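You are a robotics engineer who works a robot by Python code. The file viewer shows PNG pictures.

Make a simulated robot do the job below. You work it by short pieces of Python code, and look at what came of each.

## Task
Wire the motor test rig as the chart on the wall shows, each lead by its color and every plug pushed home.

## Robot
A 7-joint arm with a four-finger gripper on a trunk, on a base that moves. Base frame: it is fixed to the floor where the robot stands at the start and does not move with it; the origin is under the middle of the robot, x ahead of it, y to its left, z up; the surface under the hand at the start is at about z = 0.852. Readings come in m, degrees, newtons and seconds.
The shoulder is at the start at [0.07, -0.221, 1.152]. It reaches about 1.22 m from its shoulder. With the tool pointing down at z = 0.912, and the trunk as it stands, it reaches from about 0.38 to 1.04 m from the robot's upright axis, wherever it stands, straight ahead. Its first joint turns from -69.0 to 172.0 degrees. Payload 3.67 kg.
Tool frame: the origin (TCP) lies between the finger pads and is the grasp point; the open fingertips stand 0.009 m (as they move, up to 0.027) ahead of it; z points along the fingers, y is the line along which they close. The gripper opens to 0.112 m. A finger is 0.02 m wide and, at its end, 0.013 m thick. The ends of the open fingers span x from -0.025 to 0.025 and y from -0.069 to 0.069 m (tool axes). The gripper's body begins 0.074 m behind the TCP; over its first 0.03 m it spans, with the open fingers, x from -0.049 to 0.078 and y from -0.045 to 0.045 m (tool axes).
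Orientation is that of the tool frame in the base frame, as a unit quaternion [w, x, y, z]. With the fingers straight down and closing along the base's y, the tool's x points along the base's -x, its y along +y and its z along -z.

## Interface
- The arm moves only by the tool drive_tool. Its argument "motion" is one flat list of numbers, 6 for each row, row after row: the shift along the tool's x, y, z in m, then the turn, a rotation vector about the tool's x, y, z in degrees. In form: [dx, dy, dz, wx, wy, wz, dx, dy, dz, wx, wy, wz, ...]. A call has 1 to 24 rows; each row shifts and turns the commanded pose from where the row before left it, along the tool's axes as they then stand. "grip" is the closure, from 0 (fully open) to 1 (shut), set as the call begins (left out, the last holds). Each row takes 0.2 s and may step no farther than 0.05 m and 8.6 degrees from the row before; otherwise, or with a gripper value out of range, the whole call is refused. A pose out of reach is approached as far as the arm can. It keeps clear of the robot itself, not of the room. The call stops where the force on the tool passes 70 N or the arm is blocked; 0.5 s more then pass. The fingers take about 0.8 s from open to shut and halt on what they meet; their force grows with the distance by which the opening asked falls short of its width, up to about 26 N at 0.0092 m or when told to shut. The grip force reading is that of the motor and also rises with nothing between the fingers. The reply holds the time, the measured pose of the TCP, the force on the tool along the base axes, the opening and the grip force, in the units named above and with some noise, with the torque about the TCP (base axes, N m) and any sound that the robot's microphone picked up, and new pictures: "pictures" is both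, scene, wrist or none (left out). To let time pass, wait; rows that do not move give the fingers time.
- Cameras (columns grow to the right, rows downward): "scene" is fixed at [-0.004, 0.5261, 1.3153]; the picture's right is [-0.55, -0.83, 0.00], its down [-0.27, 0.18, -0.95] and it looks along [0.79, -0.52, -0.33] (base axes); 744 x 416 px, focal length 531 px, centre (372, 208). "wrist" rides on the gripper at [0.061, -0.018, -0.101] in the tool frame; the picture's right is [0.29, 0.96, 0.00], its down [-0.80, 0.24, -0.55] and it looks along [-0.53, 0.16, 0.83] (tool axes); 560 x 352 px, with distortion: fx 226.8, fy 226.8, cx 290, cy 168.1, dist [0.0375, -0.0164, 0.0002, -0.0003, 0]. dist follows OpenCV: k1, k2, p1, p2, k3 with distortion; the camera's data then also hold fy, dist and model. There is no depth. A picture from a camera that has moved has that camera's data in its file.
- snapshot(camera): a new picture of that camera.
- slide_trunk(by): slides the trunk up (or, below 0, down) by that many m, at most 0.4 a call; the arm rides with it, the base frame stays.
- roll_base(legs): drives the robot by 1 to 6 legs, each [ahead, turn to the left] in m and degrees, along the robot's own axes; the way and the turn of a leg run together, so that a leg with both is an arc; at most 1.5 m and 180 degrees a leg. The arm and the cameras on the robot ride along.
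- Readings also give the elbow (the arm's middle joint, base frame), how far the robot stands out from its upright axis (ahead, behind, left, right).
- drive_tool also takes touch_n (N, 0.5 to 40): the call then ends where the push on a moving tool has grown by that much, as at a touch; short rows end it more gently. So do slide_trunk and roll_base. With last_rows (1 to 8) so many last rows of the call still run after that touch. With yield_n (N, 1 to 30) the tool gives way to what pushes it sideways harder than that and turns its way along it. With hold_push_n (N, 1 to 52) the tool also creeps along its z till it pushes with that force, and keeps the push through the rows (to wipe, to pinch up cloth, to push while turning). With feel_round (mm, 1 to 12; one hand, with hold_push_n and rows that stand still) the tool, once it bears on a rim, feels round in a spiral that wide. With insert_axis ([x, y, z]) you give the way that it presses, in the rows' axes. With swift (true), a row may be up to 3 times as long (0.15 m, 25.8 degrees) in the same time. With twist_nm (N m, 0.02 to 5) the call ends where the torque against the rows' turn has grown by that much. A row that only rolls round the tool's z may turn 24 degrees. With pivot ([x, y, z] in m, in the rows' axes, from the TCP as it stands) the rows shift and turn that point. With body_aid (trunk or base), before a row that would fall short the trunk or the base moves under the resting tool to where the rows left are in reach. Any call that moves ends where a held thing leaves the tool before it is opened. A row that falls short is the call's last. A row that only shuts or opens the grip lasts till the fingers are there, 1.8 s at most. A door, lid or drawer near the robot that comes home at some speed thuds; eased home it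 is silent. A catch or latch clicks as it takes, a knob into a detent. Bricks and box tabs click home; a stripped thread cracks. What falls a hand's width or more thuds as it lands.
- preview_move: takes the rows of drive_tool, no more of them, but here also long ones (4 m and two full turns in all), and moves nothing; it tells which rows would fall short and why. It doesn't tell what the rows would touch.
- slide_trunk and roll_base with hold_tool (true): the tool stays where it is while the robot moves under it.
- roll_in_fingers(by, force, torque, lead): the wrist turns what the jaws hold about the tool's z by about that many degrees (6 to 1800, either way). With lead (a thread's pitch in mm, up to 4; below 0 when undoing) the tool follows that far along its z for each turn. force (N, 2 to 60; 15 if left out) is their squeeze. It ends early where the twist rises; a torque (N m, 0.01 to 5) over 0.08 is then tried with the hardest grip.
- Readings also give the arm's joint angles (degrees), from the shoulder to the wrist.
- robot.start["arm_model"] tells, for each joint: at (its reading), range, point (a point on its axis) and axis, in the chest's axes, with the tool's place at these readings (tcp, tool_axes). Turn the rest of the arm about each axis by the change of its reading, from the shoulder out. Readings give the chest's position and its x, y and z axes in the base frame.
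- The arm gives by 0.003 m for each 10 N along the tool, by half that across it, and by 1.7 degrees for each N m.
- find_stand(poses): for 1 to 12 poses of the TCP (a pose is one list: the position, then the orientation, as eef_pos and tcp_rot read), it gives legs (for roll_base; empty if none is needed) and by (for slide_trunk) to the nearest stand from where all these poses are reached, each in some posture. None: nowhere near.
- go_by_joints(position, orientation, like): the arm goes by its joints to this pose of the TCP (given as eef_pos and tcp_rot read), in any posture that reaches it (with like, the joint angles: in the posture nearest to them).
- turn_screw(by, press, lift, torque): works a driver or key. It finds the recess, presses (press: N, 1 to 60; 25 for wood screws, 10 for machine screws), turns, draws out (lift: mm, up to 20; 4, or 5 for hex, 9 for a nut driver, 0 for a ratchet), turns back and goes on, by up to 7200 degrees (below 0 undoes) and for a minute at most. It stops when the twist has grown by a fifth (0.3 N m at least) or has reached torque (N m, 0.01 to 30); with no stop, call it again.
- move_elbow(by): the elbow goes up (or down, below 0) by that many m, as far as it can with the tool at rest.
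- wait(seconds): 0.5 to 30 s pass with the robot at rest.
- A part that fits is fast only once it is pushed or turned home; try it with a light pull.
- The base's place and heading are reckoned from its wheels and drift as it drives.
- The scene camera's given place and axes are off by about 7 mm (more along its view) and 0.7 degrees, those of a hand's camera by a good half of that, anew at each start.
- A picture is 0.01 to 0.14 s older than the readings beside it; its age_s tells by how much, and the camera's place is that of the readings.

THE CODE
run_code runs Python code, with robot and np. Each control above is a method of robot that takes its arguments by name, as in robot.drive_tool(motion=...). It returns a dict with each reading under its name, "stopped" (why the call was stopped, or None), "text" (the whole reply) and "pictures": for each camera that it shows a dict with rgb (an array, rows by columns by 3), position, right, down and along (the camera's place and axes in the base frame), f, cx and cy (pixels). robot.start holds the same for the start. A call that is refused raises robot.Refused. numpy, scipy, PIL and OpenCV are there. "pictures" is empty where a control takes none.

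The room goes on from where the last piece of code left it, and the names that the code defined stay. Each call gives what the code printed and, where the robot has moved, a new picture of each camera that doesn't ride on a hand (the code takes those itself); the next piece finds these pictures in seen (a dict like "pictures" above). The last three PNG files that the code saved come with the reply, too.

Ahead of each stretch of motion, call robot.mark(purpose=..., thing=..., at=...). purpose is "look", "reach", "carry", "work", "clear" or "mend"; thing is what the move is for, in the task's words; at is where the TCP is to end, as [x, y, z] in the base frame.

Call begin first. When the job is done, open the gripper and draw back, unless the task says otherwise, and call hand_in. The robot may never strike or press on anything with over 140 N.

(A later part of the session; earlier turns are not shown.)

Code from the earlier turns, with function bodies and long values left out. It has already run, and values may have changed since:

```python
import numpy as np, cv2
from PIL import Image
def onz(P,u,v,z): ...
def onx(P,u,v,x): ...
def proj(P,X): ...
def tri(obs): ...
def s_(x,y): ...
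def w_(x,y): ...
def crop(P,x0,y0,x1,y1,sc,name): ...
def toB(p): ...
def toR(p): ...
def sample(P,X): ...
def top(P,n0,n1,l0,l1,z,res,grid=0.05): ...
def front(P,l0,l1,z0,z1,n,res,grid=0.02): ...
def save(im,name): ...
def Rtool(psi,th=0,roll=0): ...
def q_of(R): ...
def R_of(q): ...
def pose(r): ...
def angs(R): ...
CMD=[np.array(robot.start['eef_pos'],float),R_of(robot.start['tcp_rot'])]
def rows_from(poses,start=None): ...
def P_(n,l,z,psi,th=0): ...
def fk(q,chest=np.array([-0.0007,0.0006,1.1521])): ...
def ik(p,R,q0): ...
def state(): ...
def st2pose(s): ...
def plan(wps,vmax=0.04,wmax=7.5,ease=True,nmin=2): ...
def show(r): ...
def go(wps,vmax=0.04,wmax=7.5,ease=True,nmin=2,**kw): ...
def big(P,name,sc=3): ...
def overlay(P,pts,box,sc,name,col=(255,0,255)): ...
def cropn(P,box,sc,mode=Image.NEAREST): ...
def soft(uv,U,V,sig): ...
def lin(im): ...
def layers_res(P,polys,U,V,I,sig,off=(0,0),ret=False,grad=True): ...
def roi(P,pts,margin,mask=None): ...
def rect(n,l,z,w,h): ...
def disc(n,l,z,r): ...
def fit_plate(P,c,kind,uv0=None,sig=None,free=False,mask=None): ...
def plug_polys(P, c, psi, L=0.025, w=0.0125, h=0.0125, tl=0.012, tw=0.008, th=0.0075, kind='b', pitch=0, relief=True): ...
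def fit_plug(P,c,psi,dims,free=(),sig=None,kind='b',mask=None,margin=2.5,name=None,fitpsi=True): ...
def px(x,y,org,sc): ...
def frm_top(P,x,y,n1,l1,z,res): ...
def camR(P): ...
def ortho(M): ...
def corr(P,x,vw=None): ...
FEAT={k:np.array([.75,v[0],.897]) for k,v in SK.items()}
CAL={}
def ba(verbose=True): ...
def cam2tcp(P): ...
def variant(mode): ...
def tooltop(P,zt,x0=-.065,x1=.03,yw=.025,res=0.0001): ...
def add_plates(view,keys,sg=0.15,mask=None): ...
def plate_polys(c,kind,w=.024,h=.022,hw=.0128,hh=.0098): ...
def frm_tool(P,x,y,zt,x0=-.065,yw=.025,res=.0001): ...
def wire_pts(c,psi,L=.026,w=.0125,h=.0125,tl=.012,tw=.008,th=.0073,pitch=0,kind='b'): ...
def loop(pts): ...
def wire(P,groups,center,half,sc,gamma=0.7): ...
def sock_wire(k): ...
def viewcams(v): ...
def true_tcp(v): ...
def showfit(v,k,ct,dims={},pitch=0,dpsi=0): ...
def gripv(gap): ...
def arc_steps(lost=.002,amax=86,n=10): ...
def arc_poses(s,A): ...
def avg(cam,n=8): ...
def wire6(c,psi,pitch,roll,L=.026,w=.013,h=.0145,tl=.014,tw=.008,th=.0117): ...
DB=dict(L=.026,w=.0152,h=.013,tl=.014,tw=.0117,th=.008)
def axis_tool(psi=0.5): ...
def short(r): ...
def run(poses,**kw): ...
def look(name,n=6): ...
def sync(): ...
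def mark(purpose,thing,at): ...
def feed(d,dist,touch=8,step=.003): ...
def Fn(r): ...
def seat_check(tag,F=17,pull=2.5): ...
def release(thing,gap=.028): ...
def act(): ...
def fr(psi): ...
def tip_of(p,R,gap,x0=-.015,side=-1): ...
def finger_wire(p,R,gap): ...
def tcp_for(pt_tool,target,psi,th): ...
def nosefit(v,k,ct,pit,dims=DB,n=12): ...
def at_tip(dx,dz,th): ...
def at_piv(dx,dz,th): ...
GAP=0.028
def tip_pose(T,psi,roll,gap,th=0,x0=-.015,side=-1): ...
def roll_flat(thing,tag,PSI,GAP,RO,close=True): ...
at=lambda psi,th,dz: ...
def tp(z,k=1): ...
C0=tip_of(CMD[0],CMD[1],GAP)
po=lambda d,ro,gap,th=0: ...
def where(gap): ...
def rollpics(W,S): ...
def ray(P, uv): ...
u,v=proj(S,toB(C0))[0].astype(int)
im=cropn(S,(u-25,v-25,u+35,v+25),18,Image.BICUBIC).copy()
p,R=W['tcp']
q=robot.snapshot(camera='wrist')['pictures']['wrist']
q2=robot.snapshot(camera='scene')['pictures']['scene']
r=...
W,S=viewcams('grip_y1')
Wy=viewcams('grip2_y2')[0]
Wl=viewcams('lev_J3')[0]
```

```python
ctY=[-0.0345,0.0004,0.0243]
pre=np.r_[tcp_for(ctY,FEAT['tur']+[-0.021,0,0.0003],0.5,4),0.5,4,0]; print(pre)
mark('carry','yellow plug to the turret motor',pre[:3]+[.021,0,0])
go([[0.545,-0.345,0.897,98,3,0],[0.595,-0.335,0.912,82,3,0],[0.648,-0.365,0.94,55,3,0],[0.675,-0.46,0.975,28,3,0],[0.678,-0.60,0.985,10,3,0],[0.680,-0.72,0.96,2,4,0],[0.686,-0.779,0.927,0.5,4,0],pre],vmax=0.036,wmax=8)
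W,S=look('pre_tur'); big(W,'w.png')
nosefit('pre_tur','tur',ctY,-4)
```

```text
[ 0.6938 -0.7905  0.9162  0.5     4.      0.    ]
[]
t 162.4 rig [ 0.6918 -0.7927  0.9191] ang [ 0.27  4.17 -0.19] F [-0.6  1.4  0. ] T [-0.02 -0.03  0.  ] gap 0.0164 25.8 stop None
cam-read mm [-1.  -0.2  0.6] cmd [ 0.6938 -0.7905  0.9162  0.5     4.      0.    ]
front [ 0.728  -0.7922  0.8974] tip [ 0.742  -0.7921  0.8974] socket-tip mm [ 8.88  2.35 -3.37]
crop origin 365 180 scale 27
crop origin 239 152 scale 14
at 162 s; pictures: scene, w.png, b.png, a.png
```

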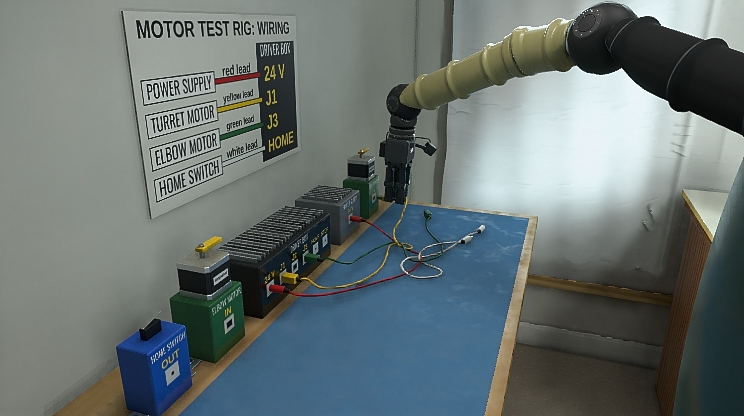

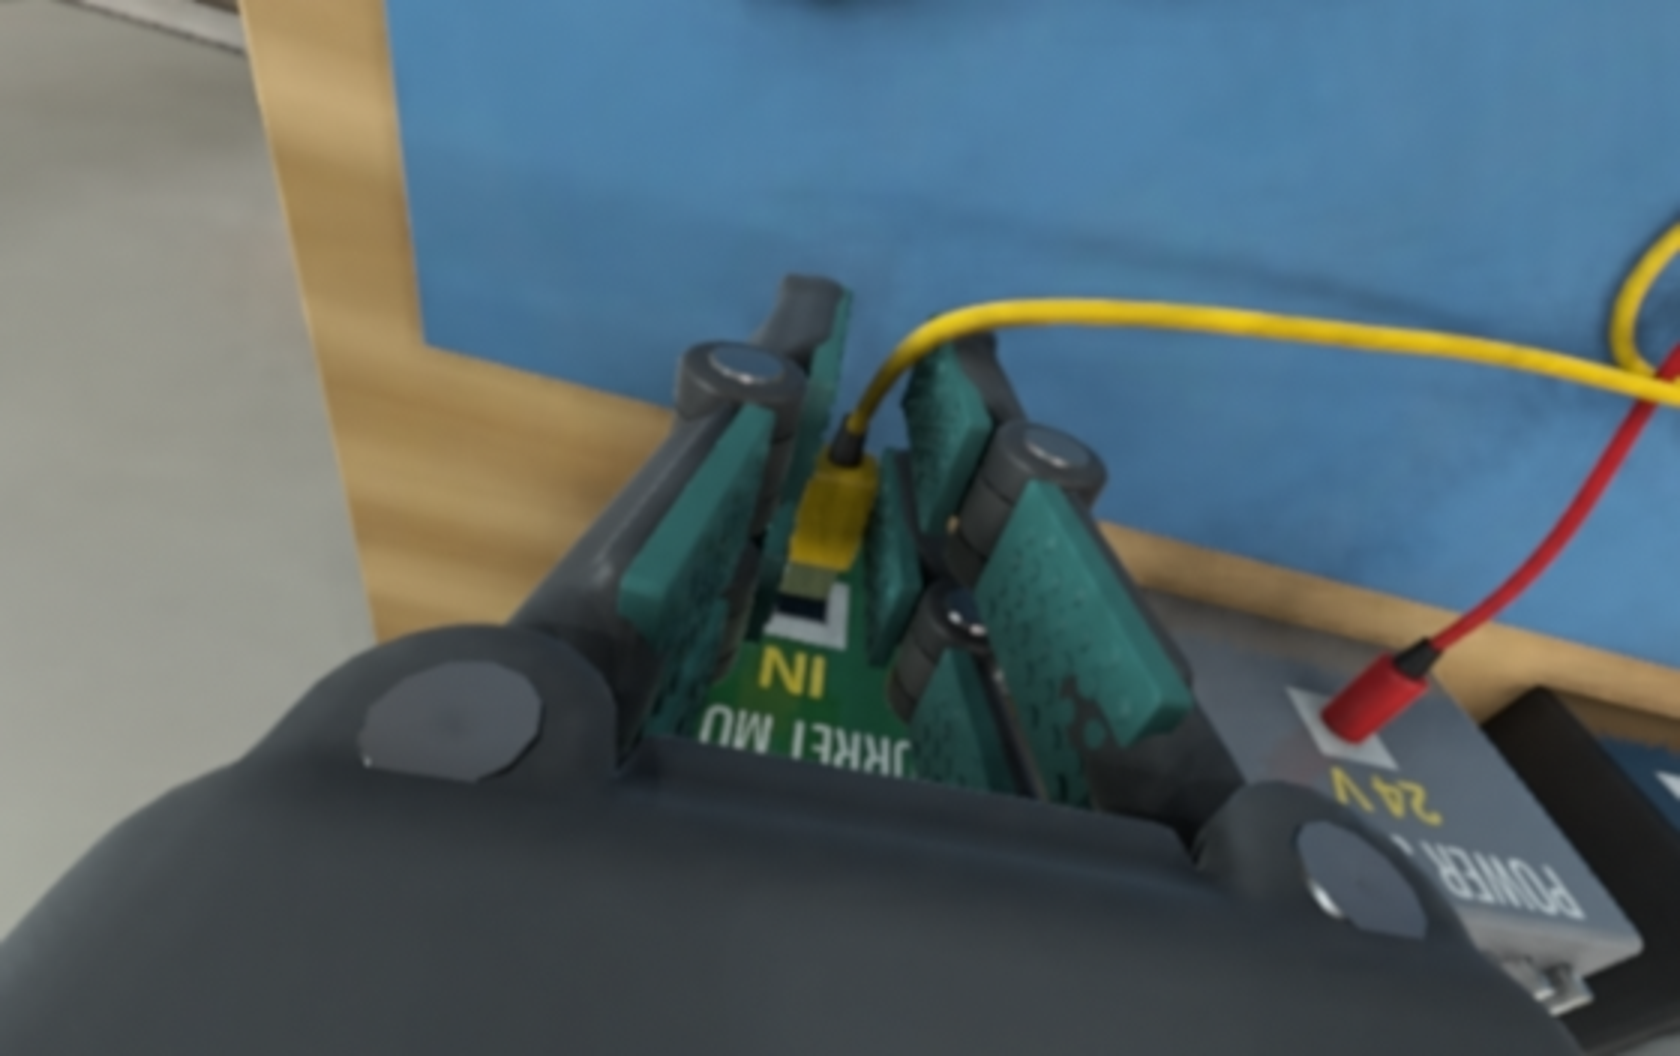

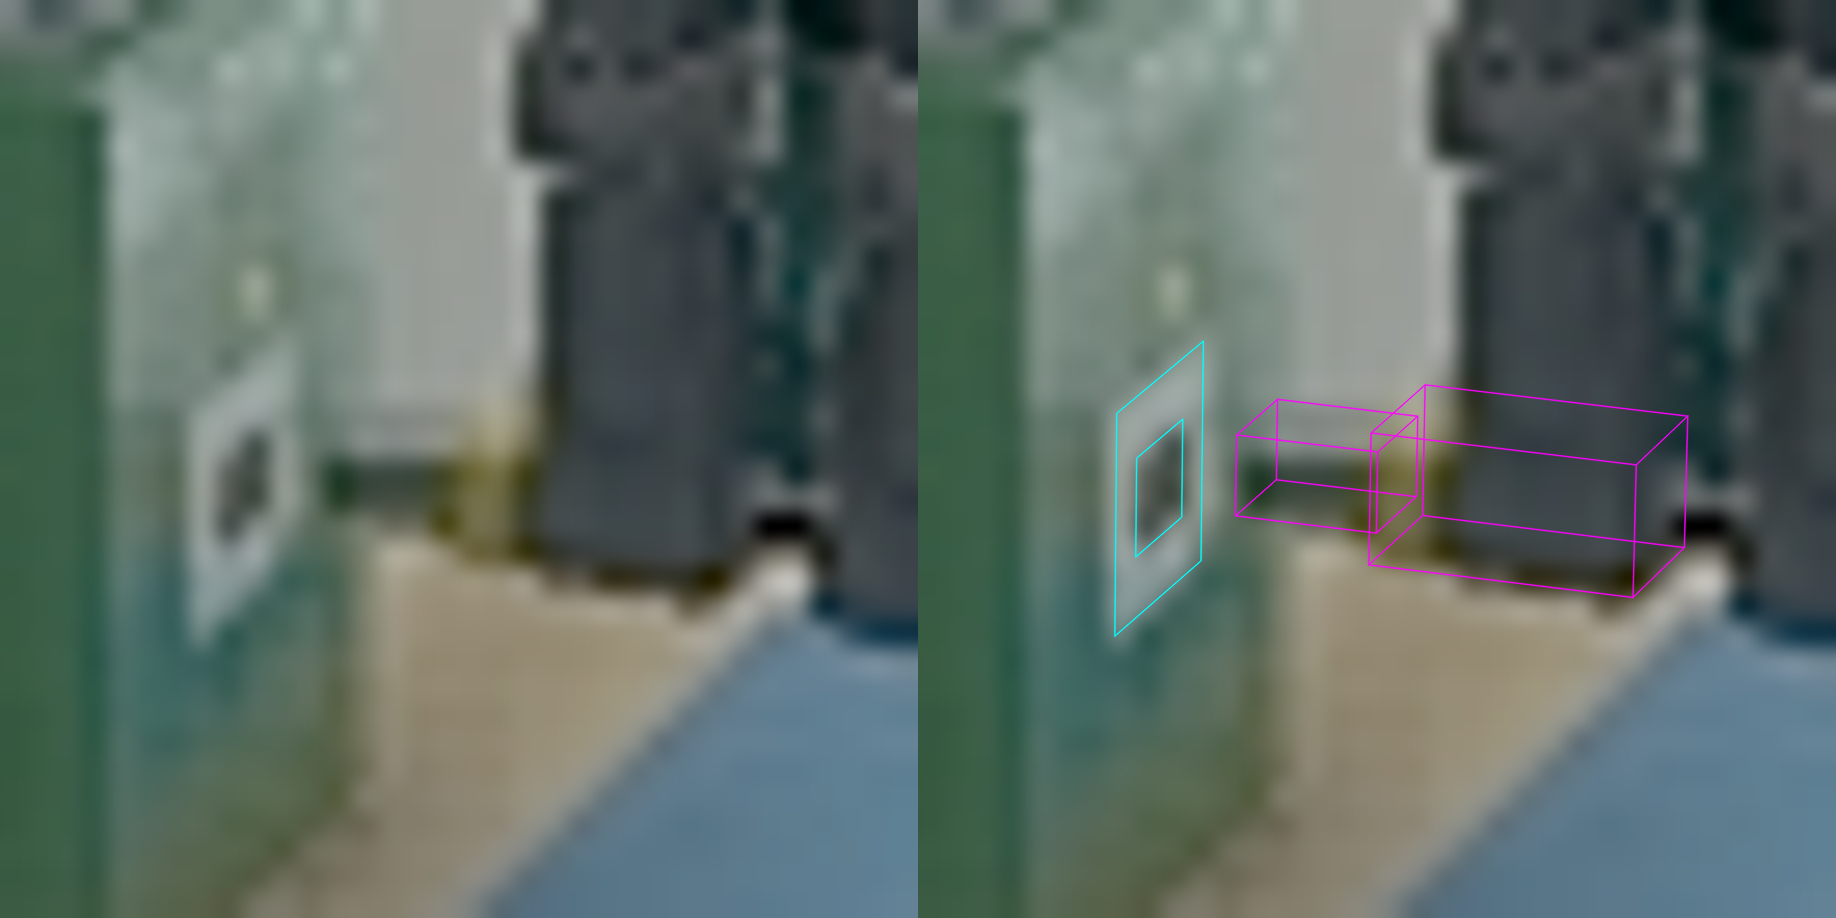

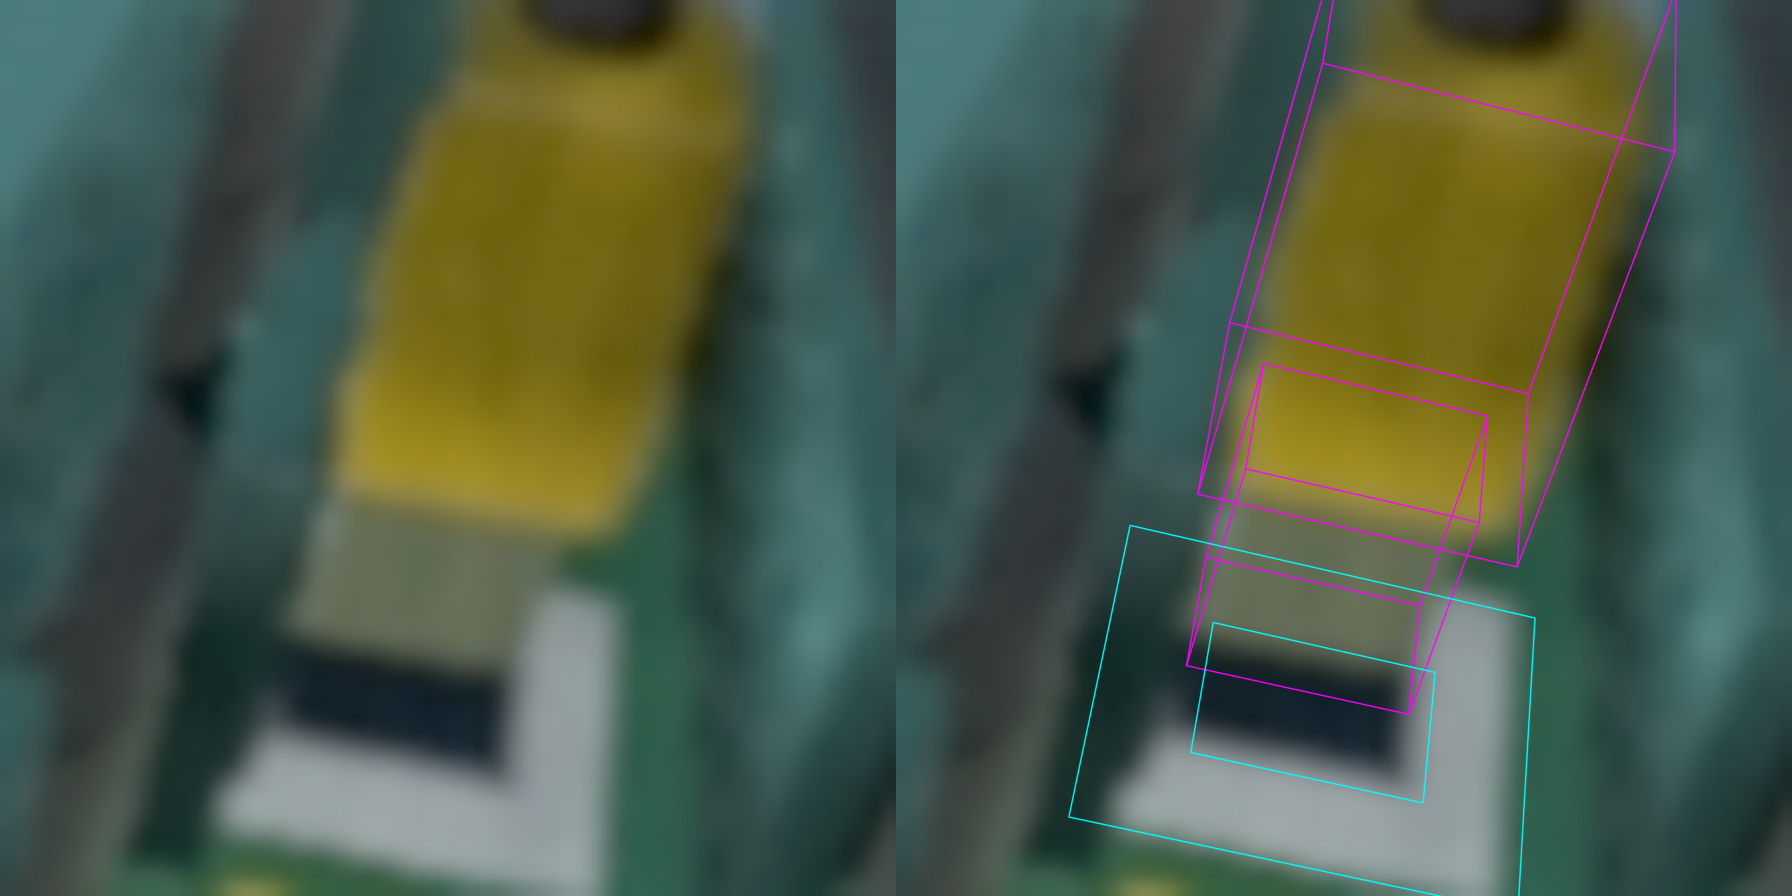

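```python
def polymask(poly,org,sc):
    m=np.ones((352,560),np.uint8); P=(np.array(poly)/sc+org-.5); cv2.fillPoly(m,[(P*8).round().astype(np.int32)],0,cv2.LINE_8,3); return m.astype(bool)
mk=polymask([(0,0),(660,0),(660,545),(565,580),(525,700),(290,675),(285,745),(230,815),(0,900)],np.array([239,152]),14)
add_plates('pre_tur',['tur'],0.2,mask=mk); ba(False); print(FEAT['tur'],CAL['Vw']['pre_tur'].round(2))
DB['tl']=0.013
nosefit('pre_tur','tur',[-0.0345,0.0002,0.0248],-4)
```

```text
pre_tur tur [266.93 201.34] [-1.6  -0.97] 0.034
[ 0.7507 -0.791   0.8939] [ 0.02  0.2   0.15  0.01 -0.01  0.01]
front [ 0.7282 -0.7922  0.897 ] tip [ 0.7412 -0.7922  0.8971] socket-tip mm [ 9.49  1.16 -3.13]
crop origin 365 180 scale 27
crop origin 239 151 scale 14
at 162 s; pictures: b.png, a.png
```

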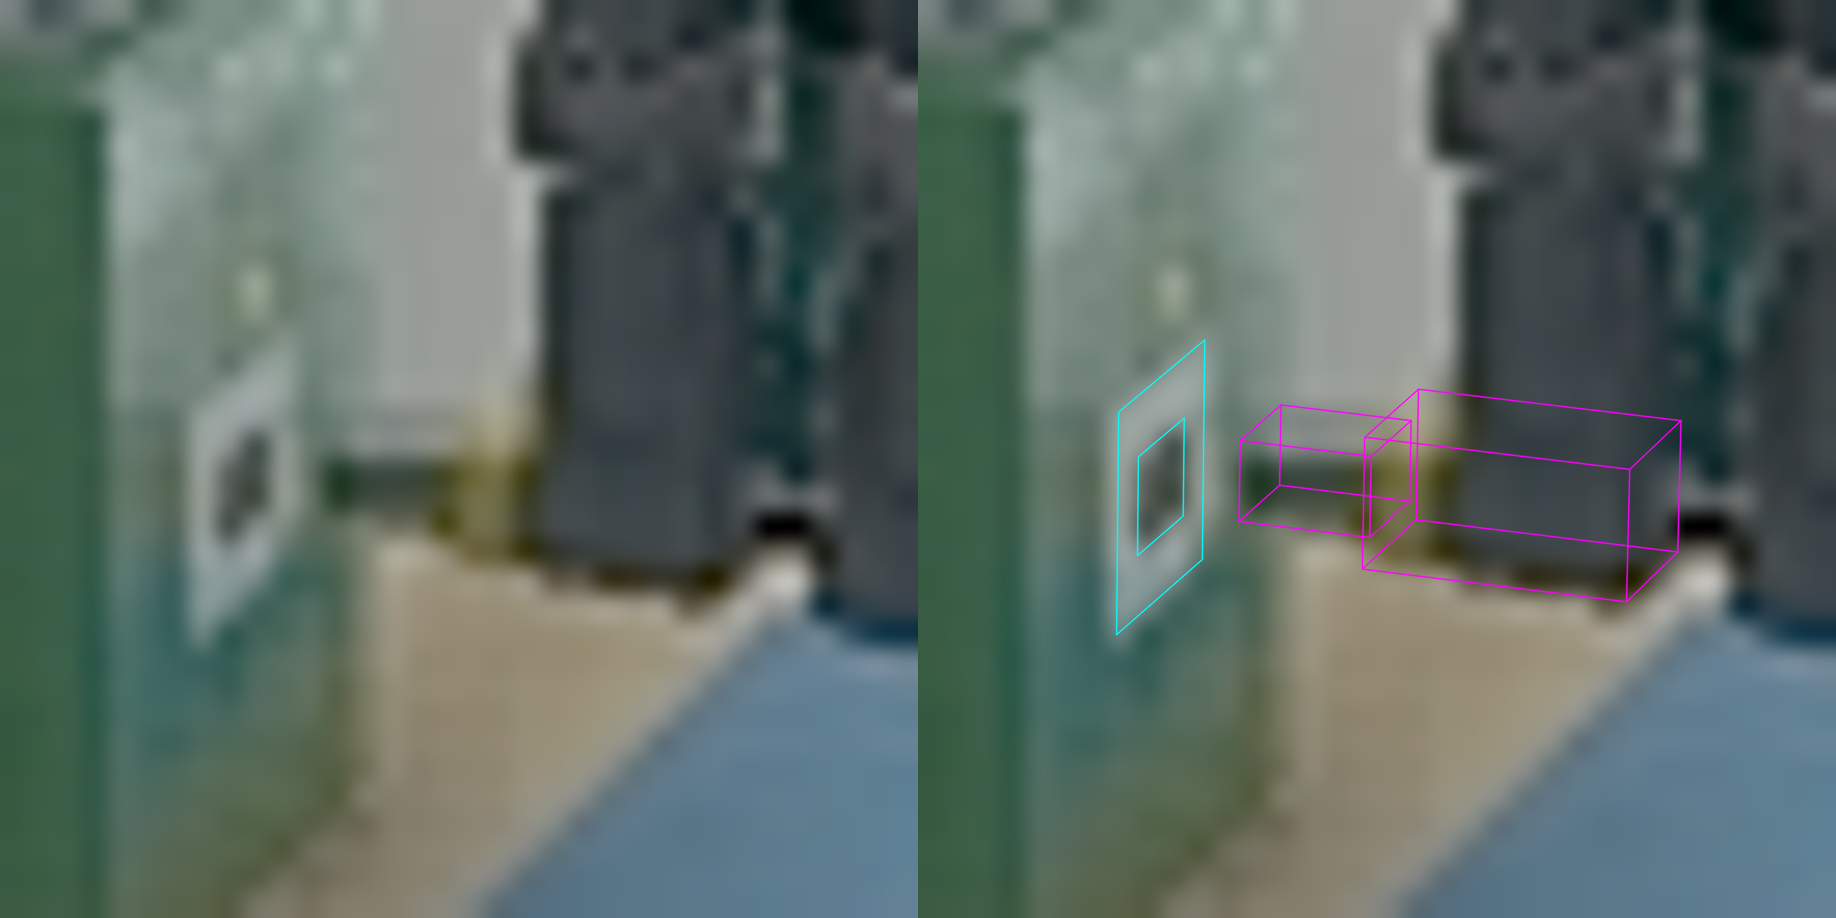

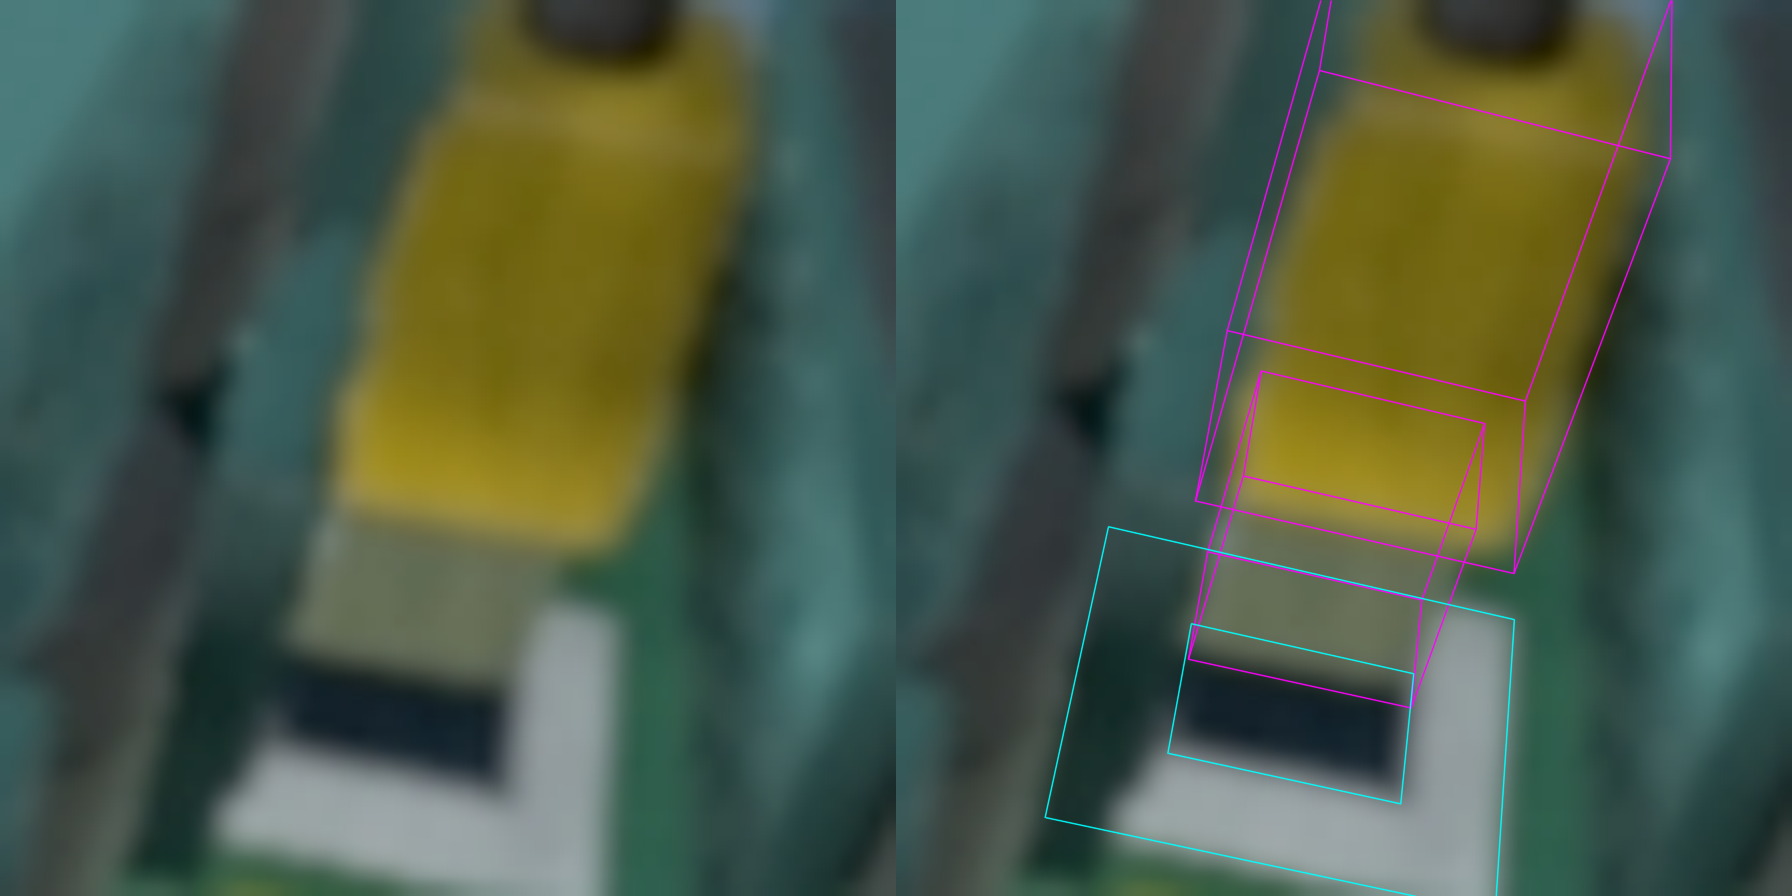

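```python
s=state(); d=np.array([0.0065,0.0013,-0.0032,0.2,0,0.1])
mark('work','yellow plug into the turret motor',s[:3]+[.022,.001,-.003])
run([st2pose(s+d*np.array([.4,.8,.8,1,1,1])),st2pose(s+d)])
W,S=look('pre2_tur')
mk=polymask([(0,0),(660,0),(660,545),(565,580),(525,700),(290,675),(285,700),(230,770),(0,900)],np.array([239,152]),14)
add_plates('pre2_tur',['tur'],0.2,mask=mk); ba(False)
nosefit('pre2_tur','tur',[-0.0345,0.0002,0.0248],-4)
```

```text
[]
t 163.1 rig [ 0.7    -0.7912  0.9161] ang [ 0.85  4.09 -0.07] F [0.1 0.6 0.3] T [-0.02 -0.02  0.  ] gap 0.0164 25.9 stop None
cam-read mm [-0.2  0.7  0.5] cmd [ 0.7003 -0.7892  0.913   0.7     4.      0.1   ]
pre2_tur tur [265.83 197.73] [-0.6   1.02] 0.03
front [ 0.7358 -0.7903  0.8935] tip [ 0.7488 -0.7901  0.8935] socket-tip mm [ 2.22 -0.93  0.55]
crop origin 362 181 scale 27
crop origin 239 151 scale 14
at 163 s; pictures: scene, b.png, a.png
```

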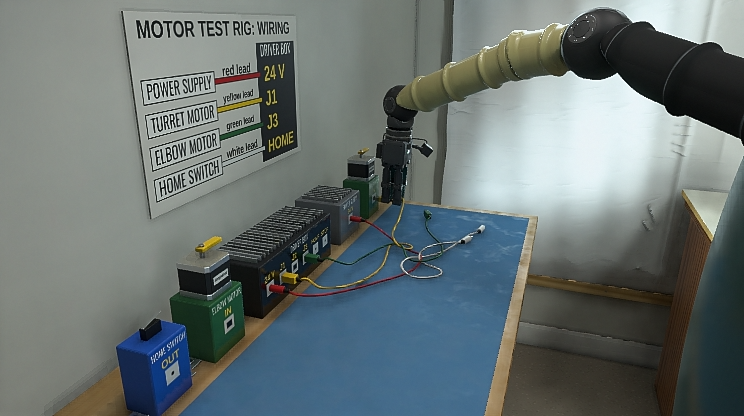

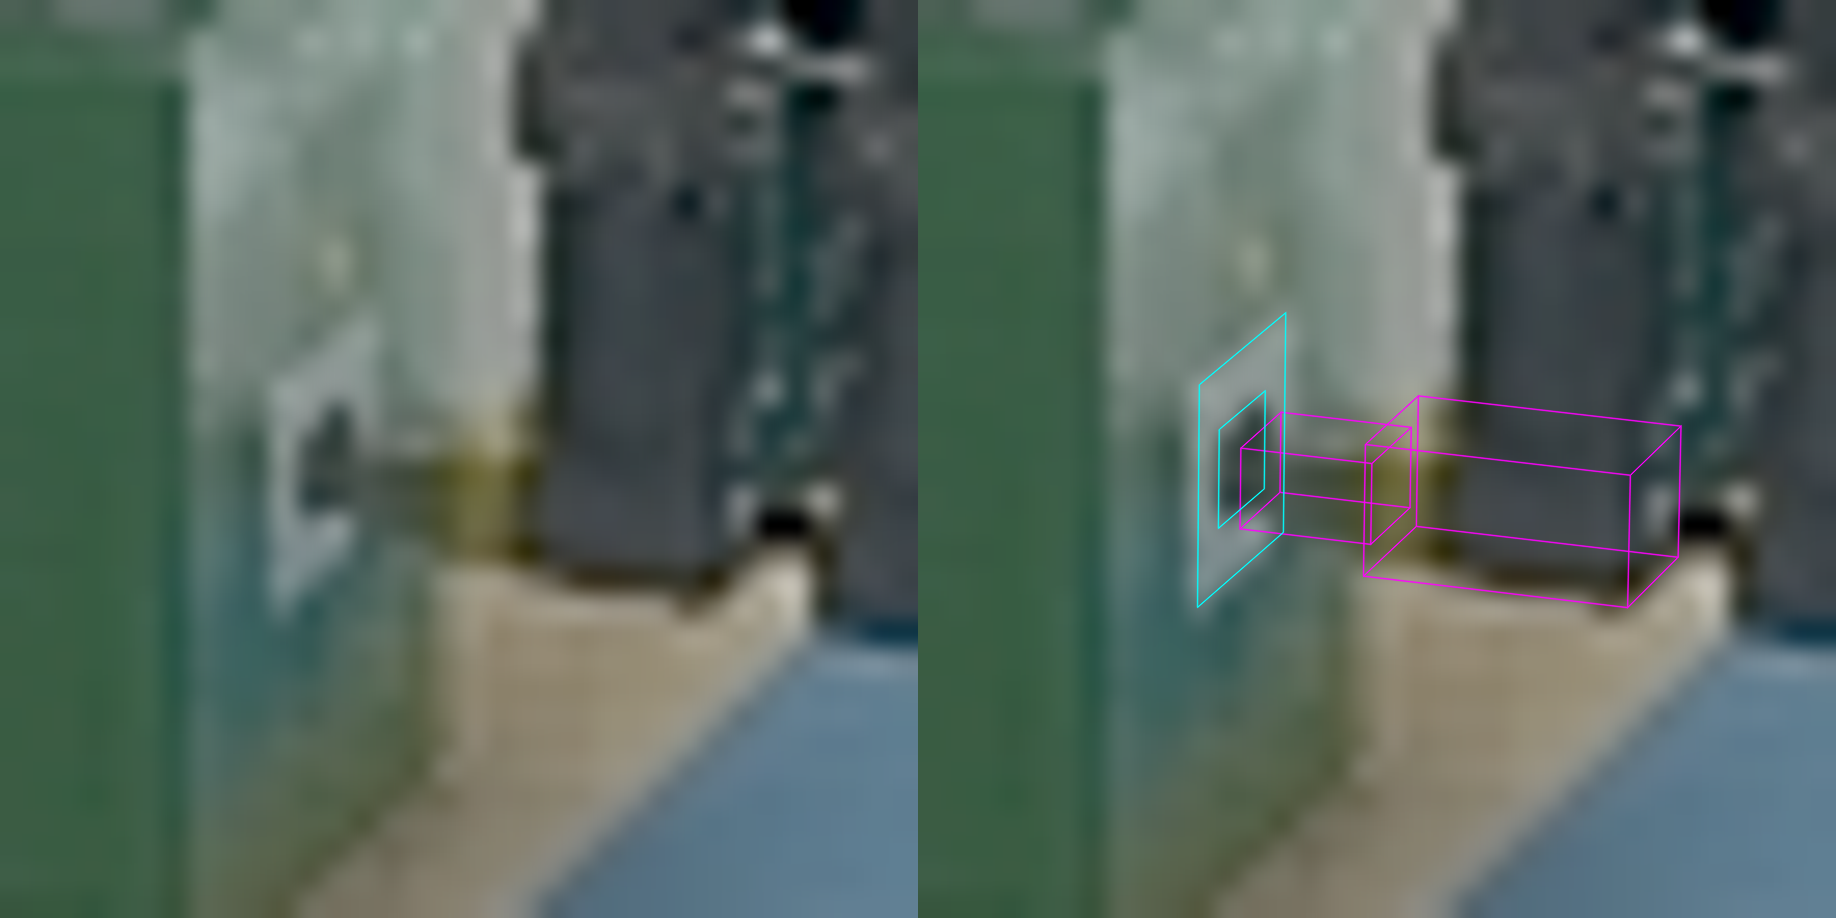

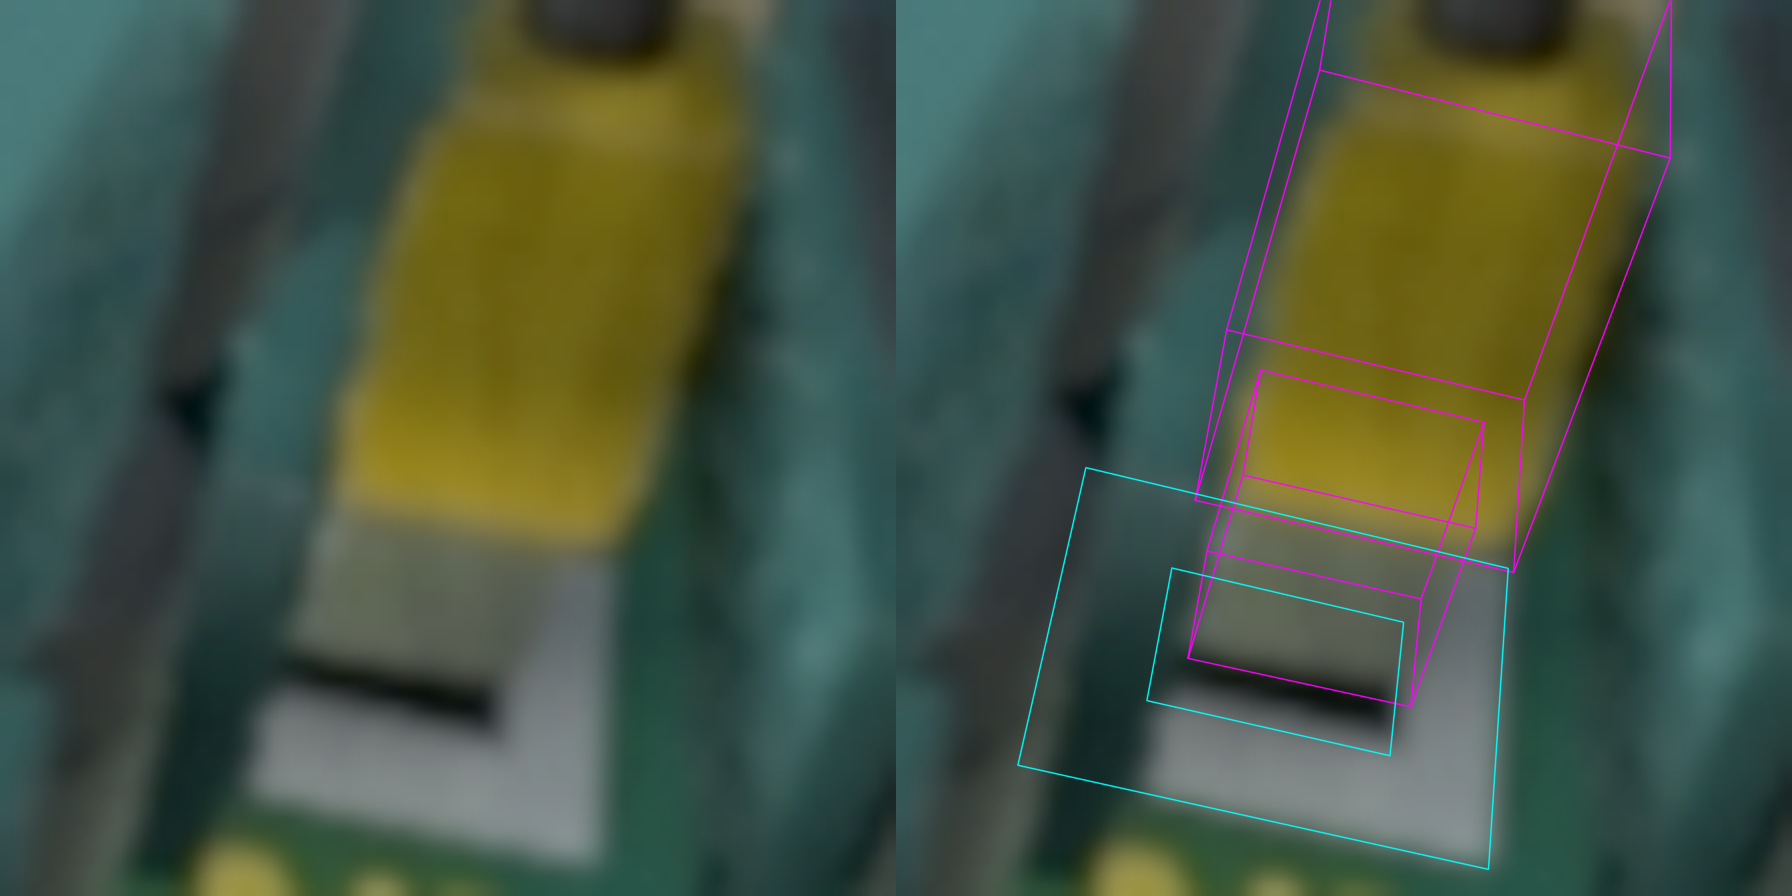

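```python
r=feed([0,-0.0009,0.0002,0,0,0],0.016)
W,S=look('in_tur',4)
nosefit('in_tur','tur',[-0.0345,0.0002,0.0248],-4)
```

```text
["stopped in row 7: the force on the tool changed by as much as was asked; the commanded pose now lies on the row's line, as far along as the tool got"]
t 165.1 rig [ 0.7104 -0.7909  0.9159] ang [ 0.74  3.99 -0.03] F [-1.3 -1.5  1. ] T [-0.05 -0.05 -0.1 ] gap 0.0164 26.2 stop stopped in row 7: the force on the tool changed by as much as was asked; the commanded pose now lies on the row's line, as far along as the tool got
cam-read mm [0.3 0.3 2.3] cmd [ 0.7104 -0.7909  0.9159  0.7443  3.9872 -0.0252]
front [ 0.7466 -0.7902  0.8936] tip [ 0.7596 -0.79    0.8936] socket-tip mm [-8.54 -1.01  0.51]
crop origin 358 180 scale 27
crop origin 239 151 scale 14
at 165 s; pictures: scene, b.png, a.png
```

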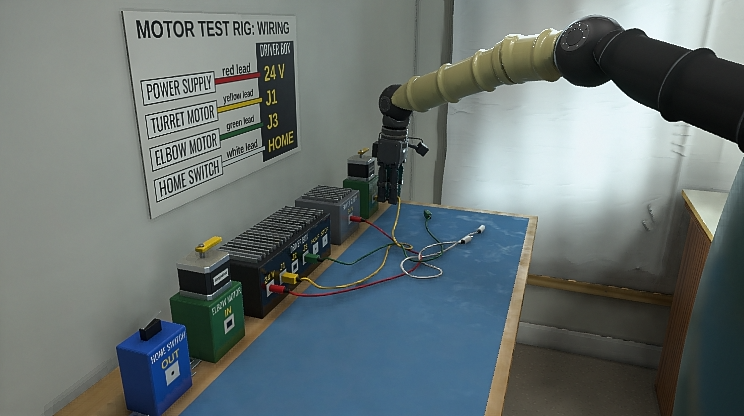

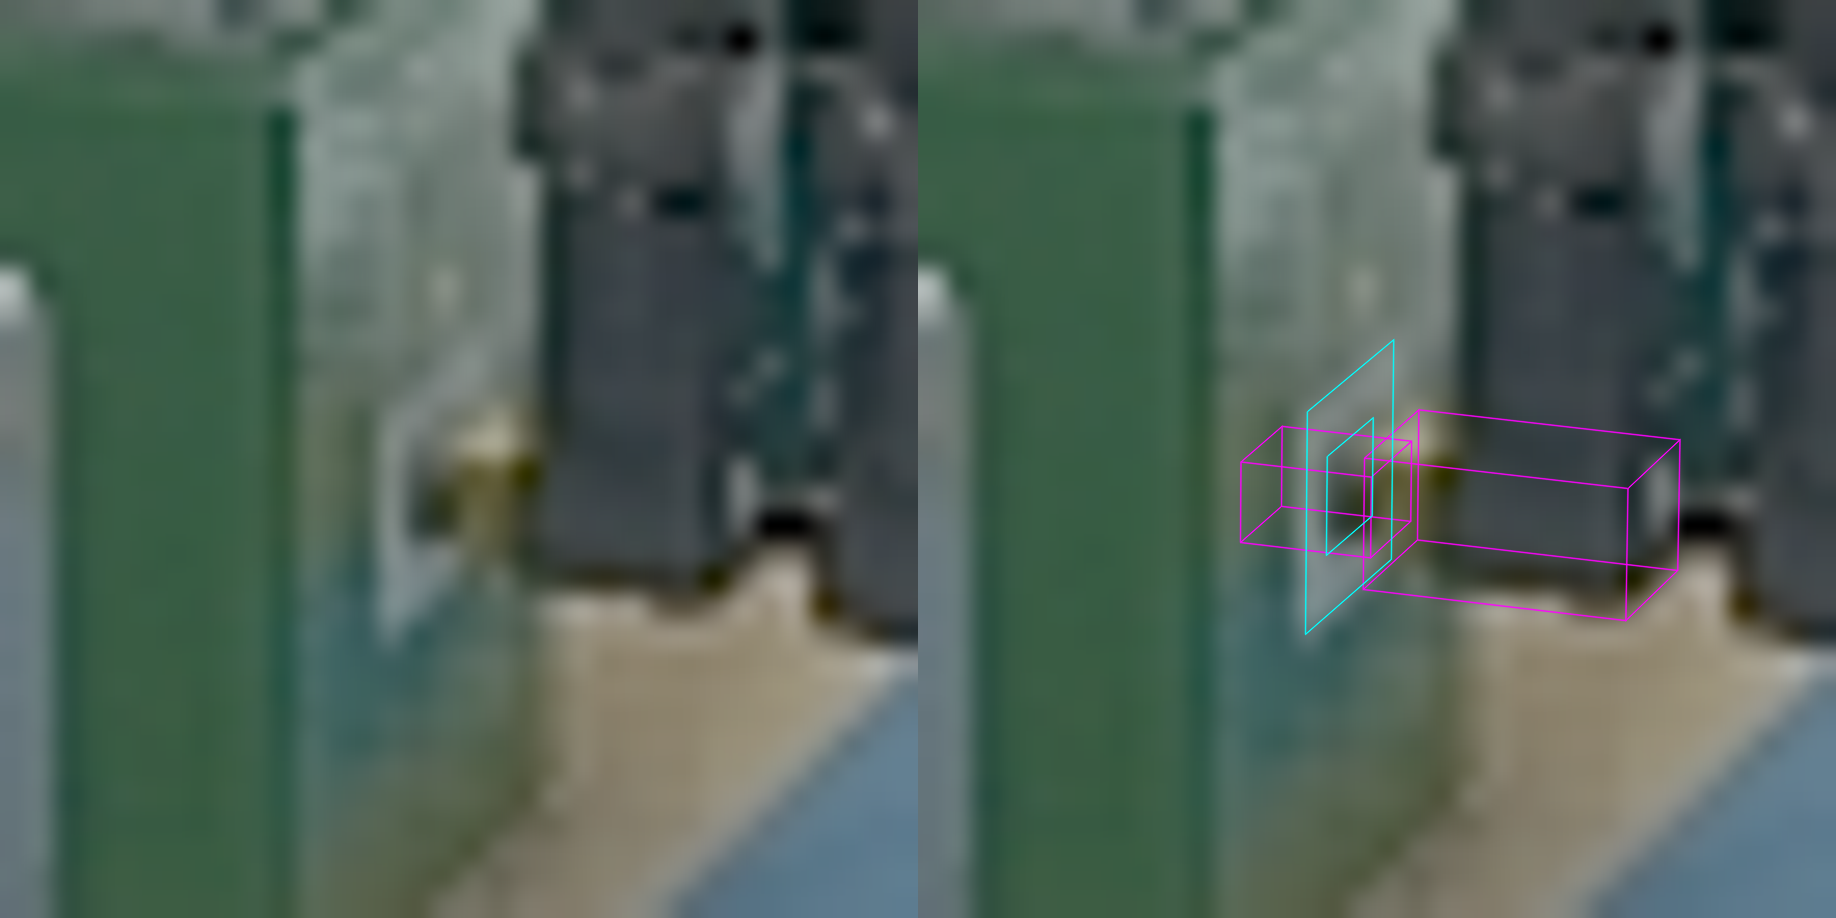

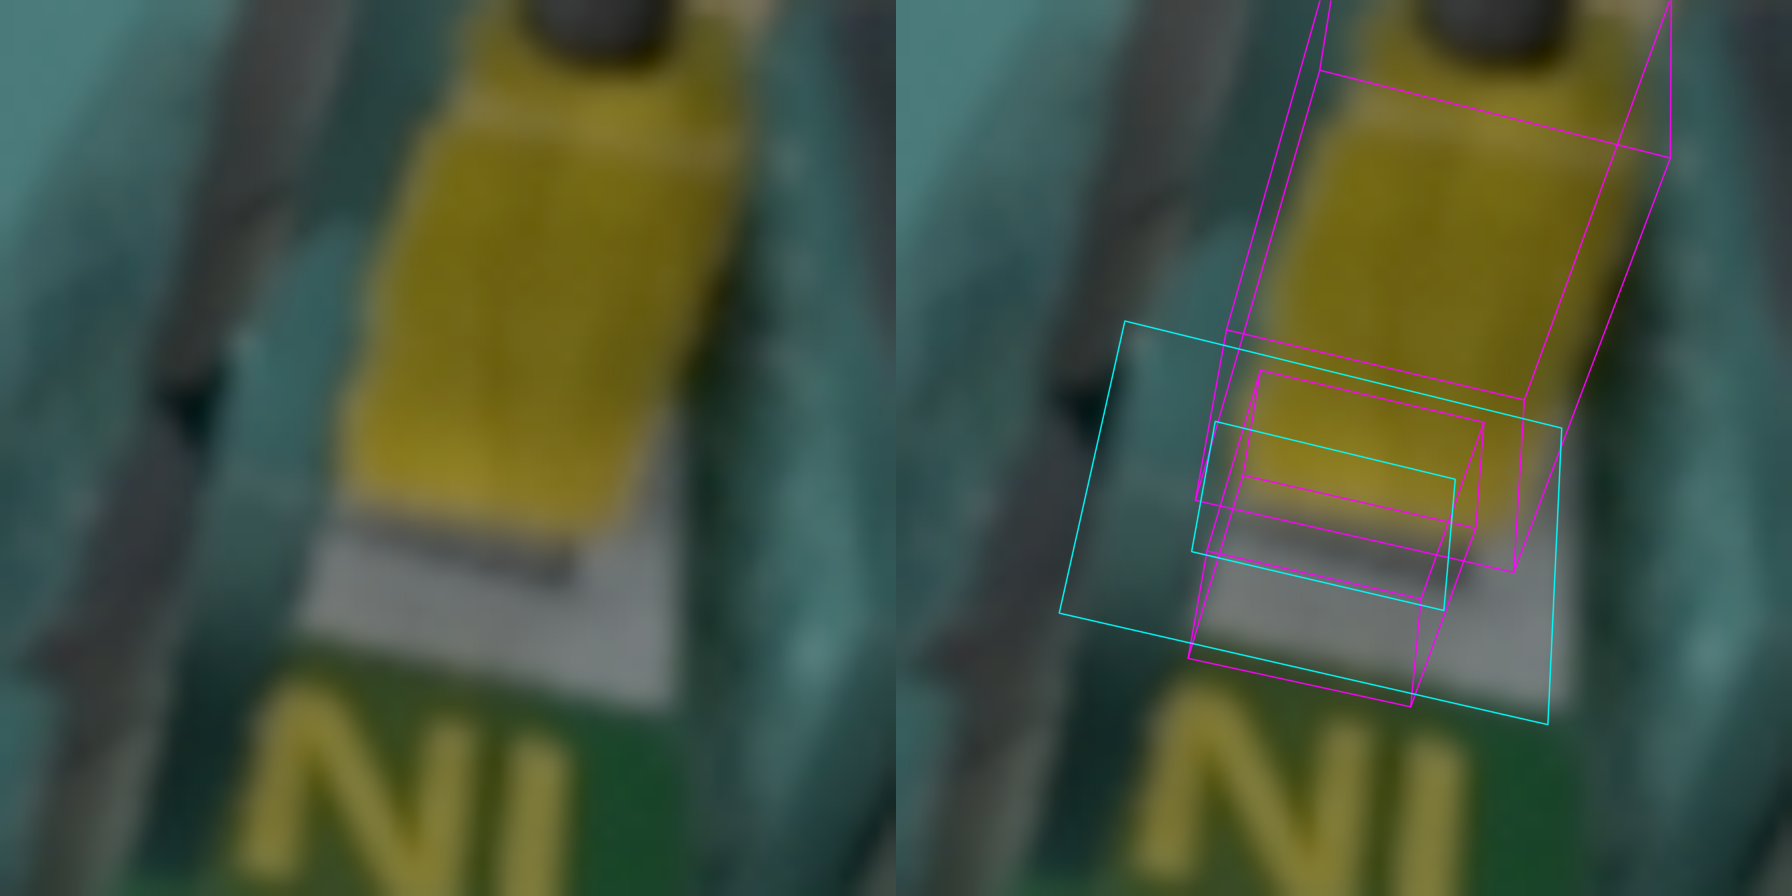

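```python
save(cropn(avg('scene',10),(335,125,425,215),12,Image.BICUBIC),'a.png')
```

```text
at 165 s; pictures: a.png
```

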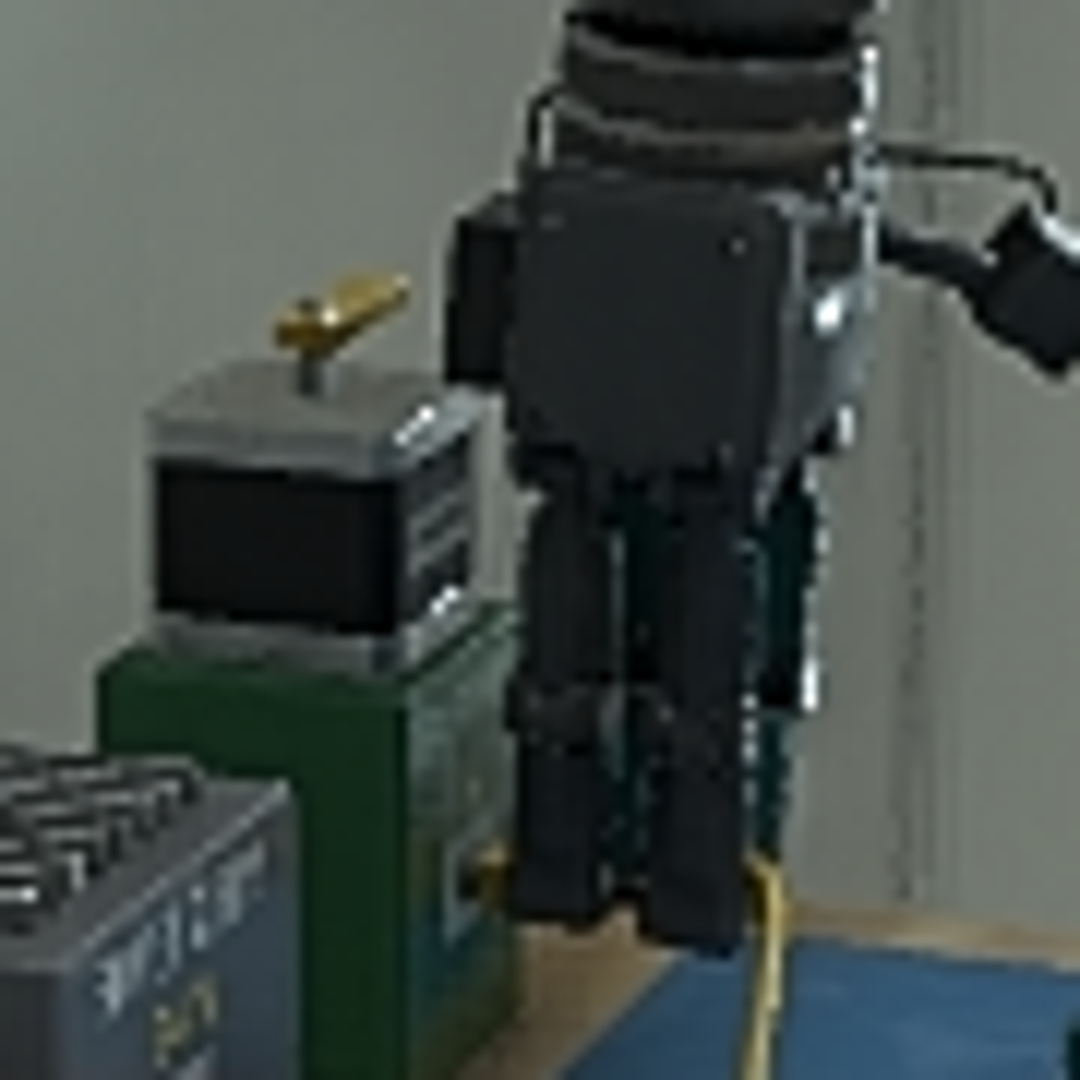

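```python
r=run([st2pose(state()+[0,-.0003,0,0,0,0])]*8,hold_push_n=19,insert_axis=axis_tool())
W,S=look('home_tur',4); big(W,'w.png')
```

```text
['mean force: [-11.71, -6.88, -0.04]', 'heard: snap']
t 166.8 rig [ 0.7146 -0.7912  0.9169] ang [0.5  3.59 0.24] F [-19.3   3.1   2.1] T [0.03 0.33 0.11] gap 0.0159 26.3 stop None
cam-read mm [1.1 0.5 0. ] cmd [ 0.7146 -0.7912  0.9169  0.4986  3.5887  0.2388]
at 167 s; pictures: scene, w.png
```

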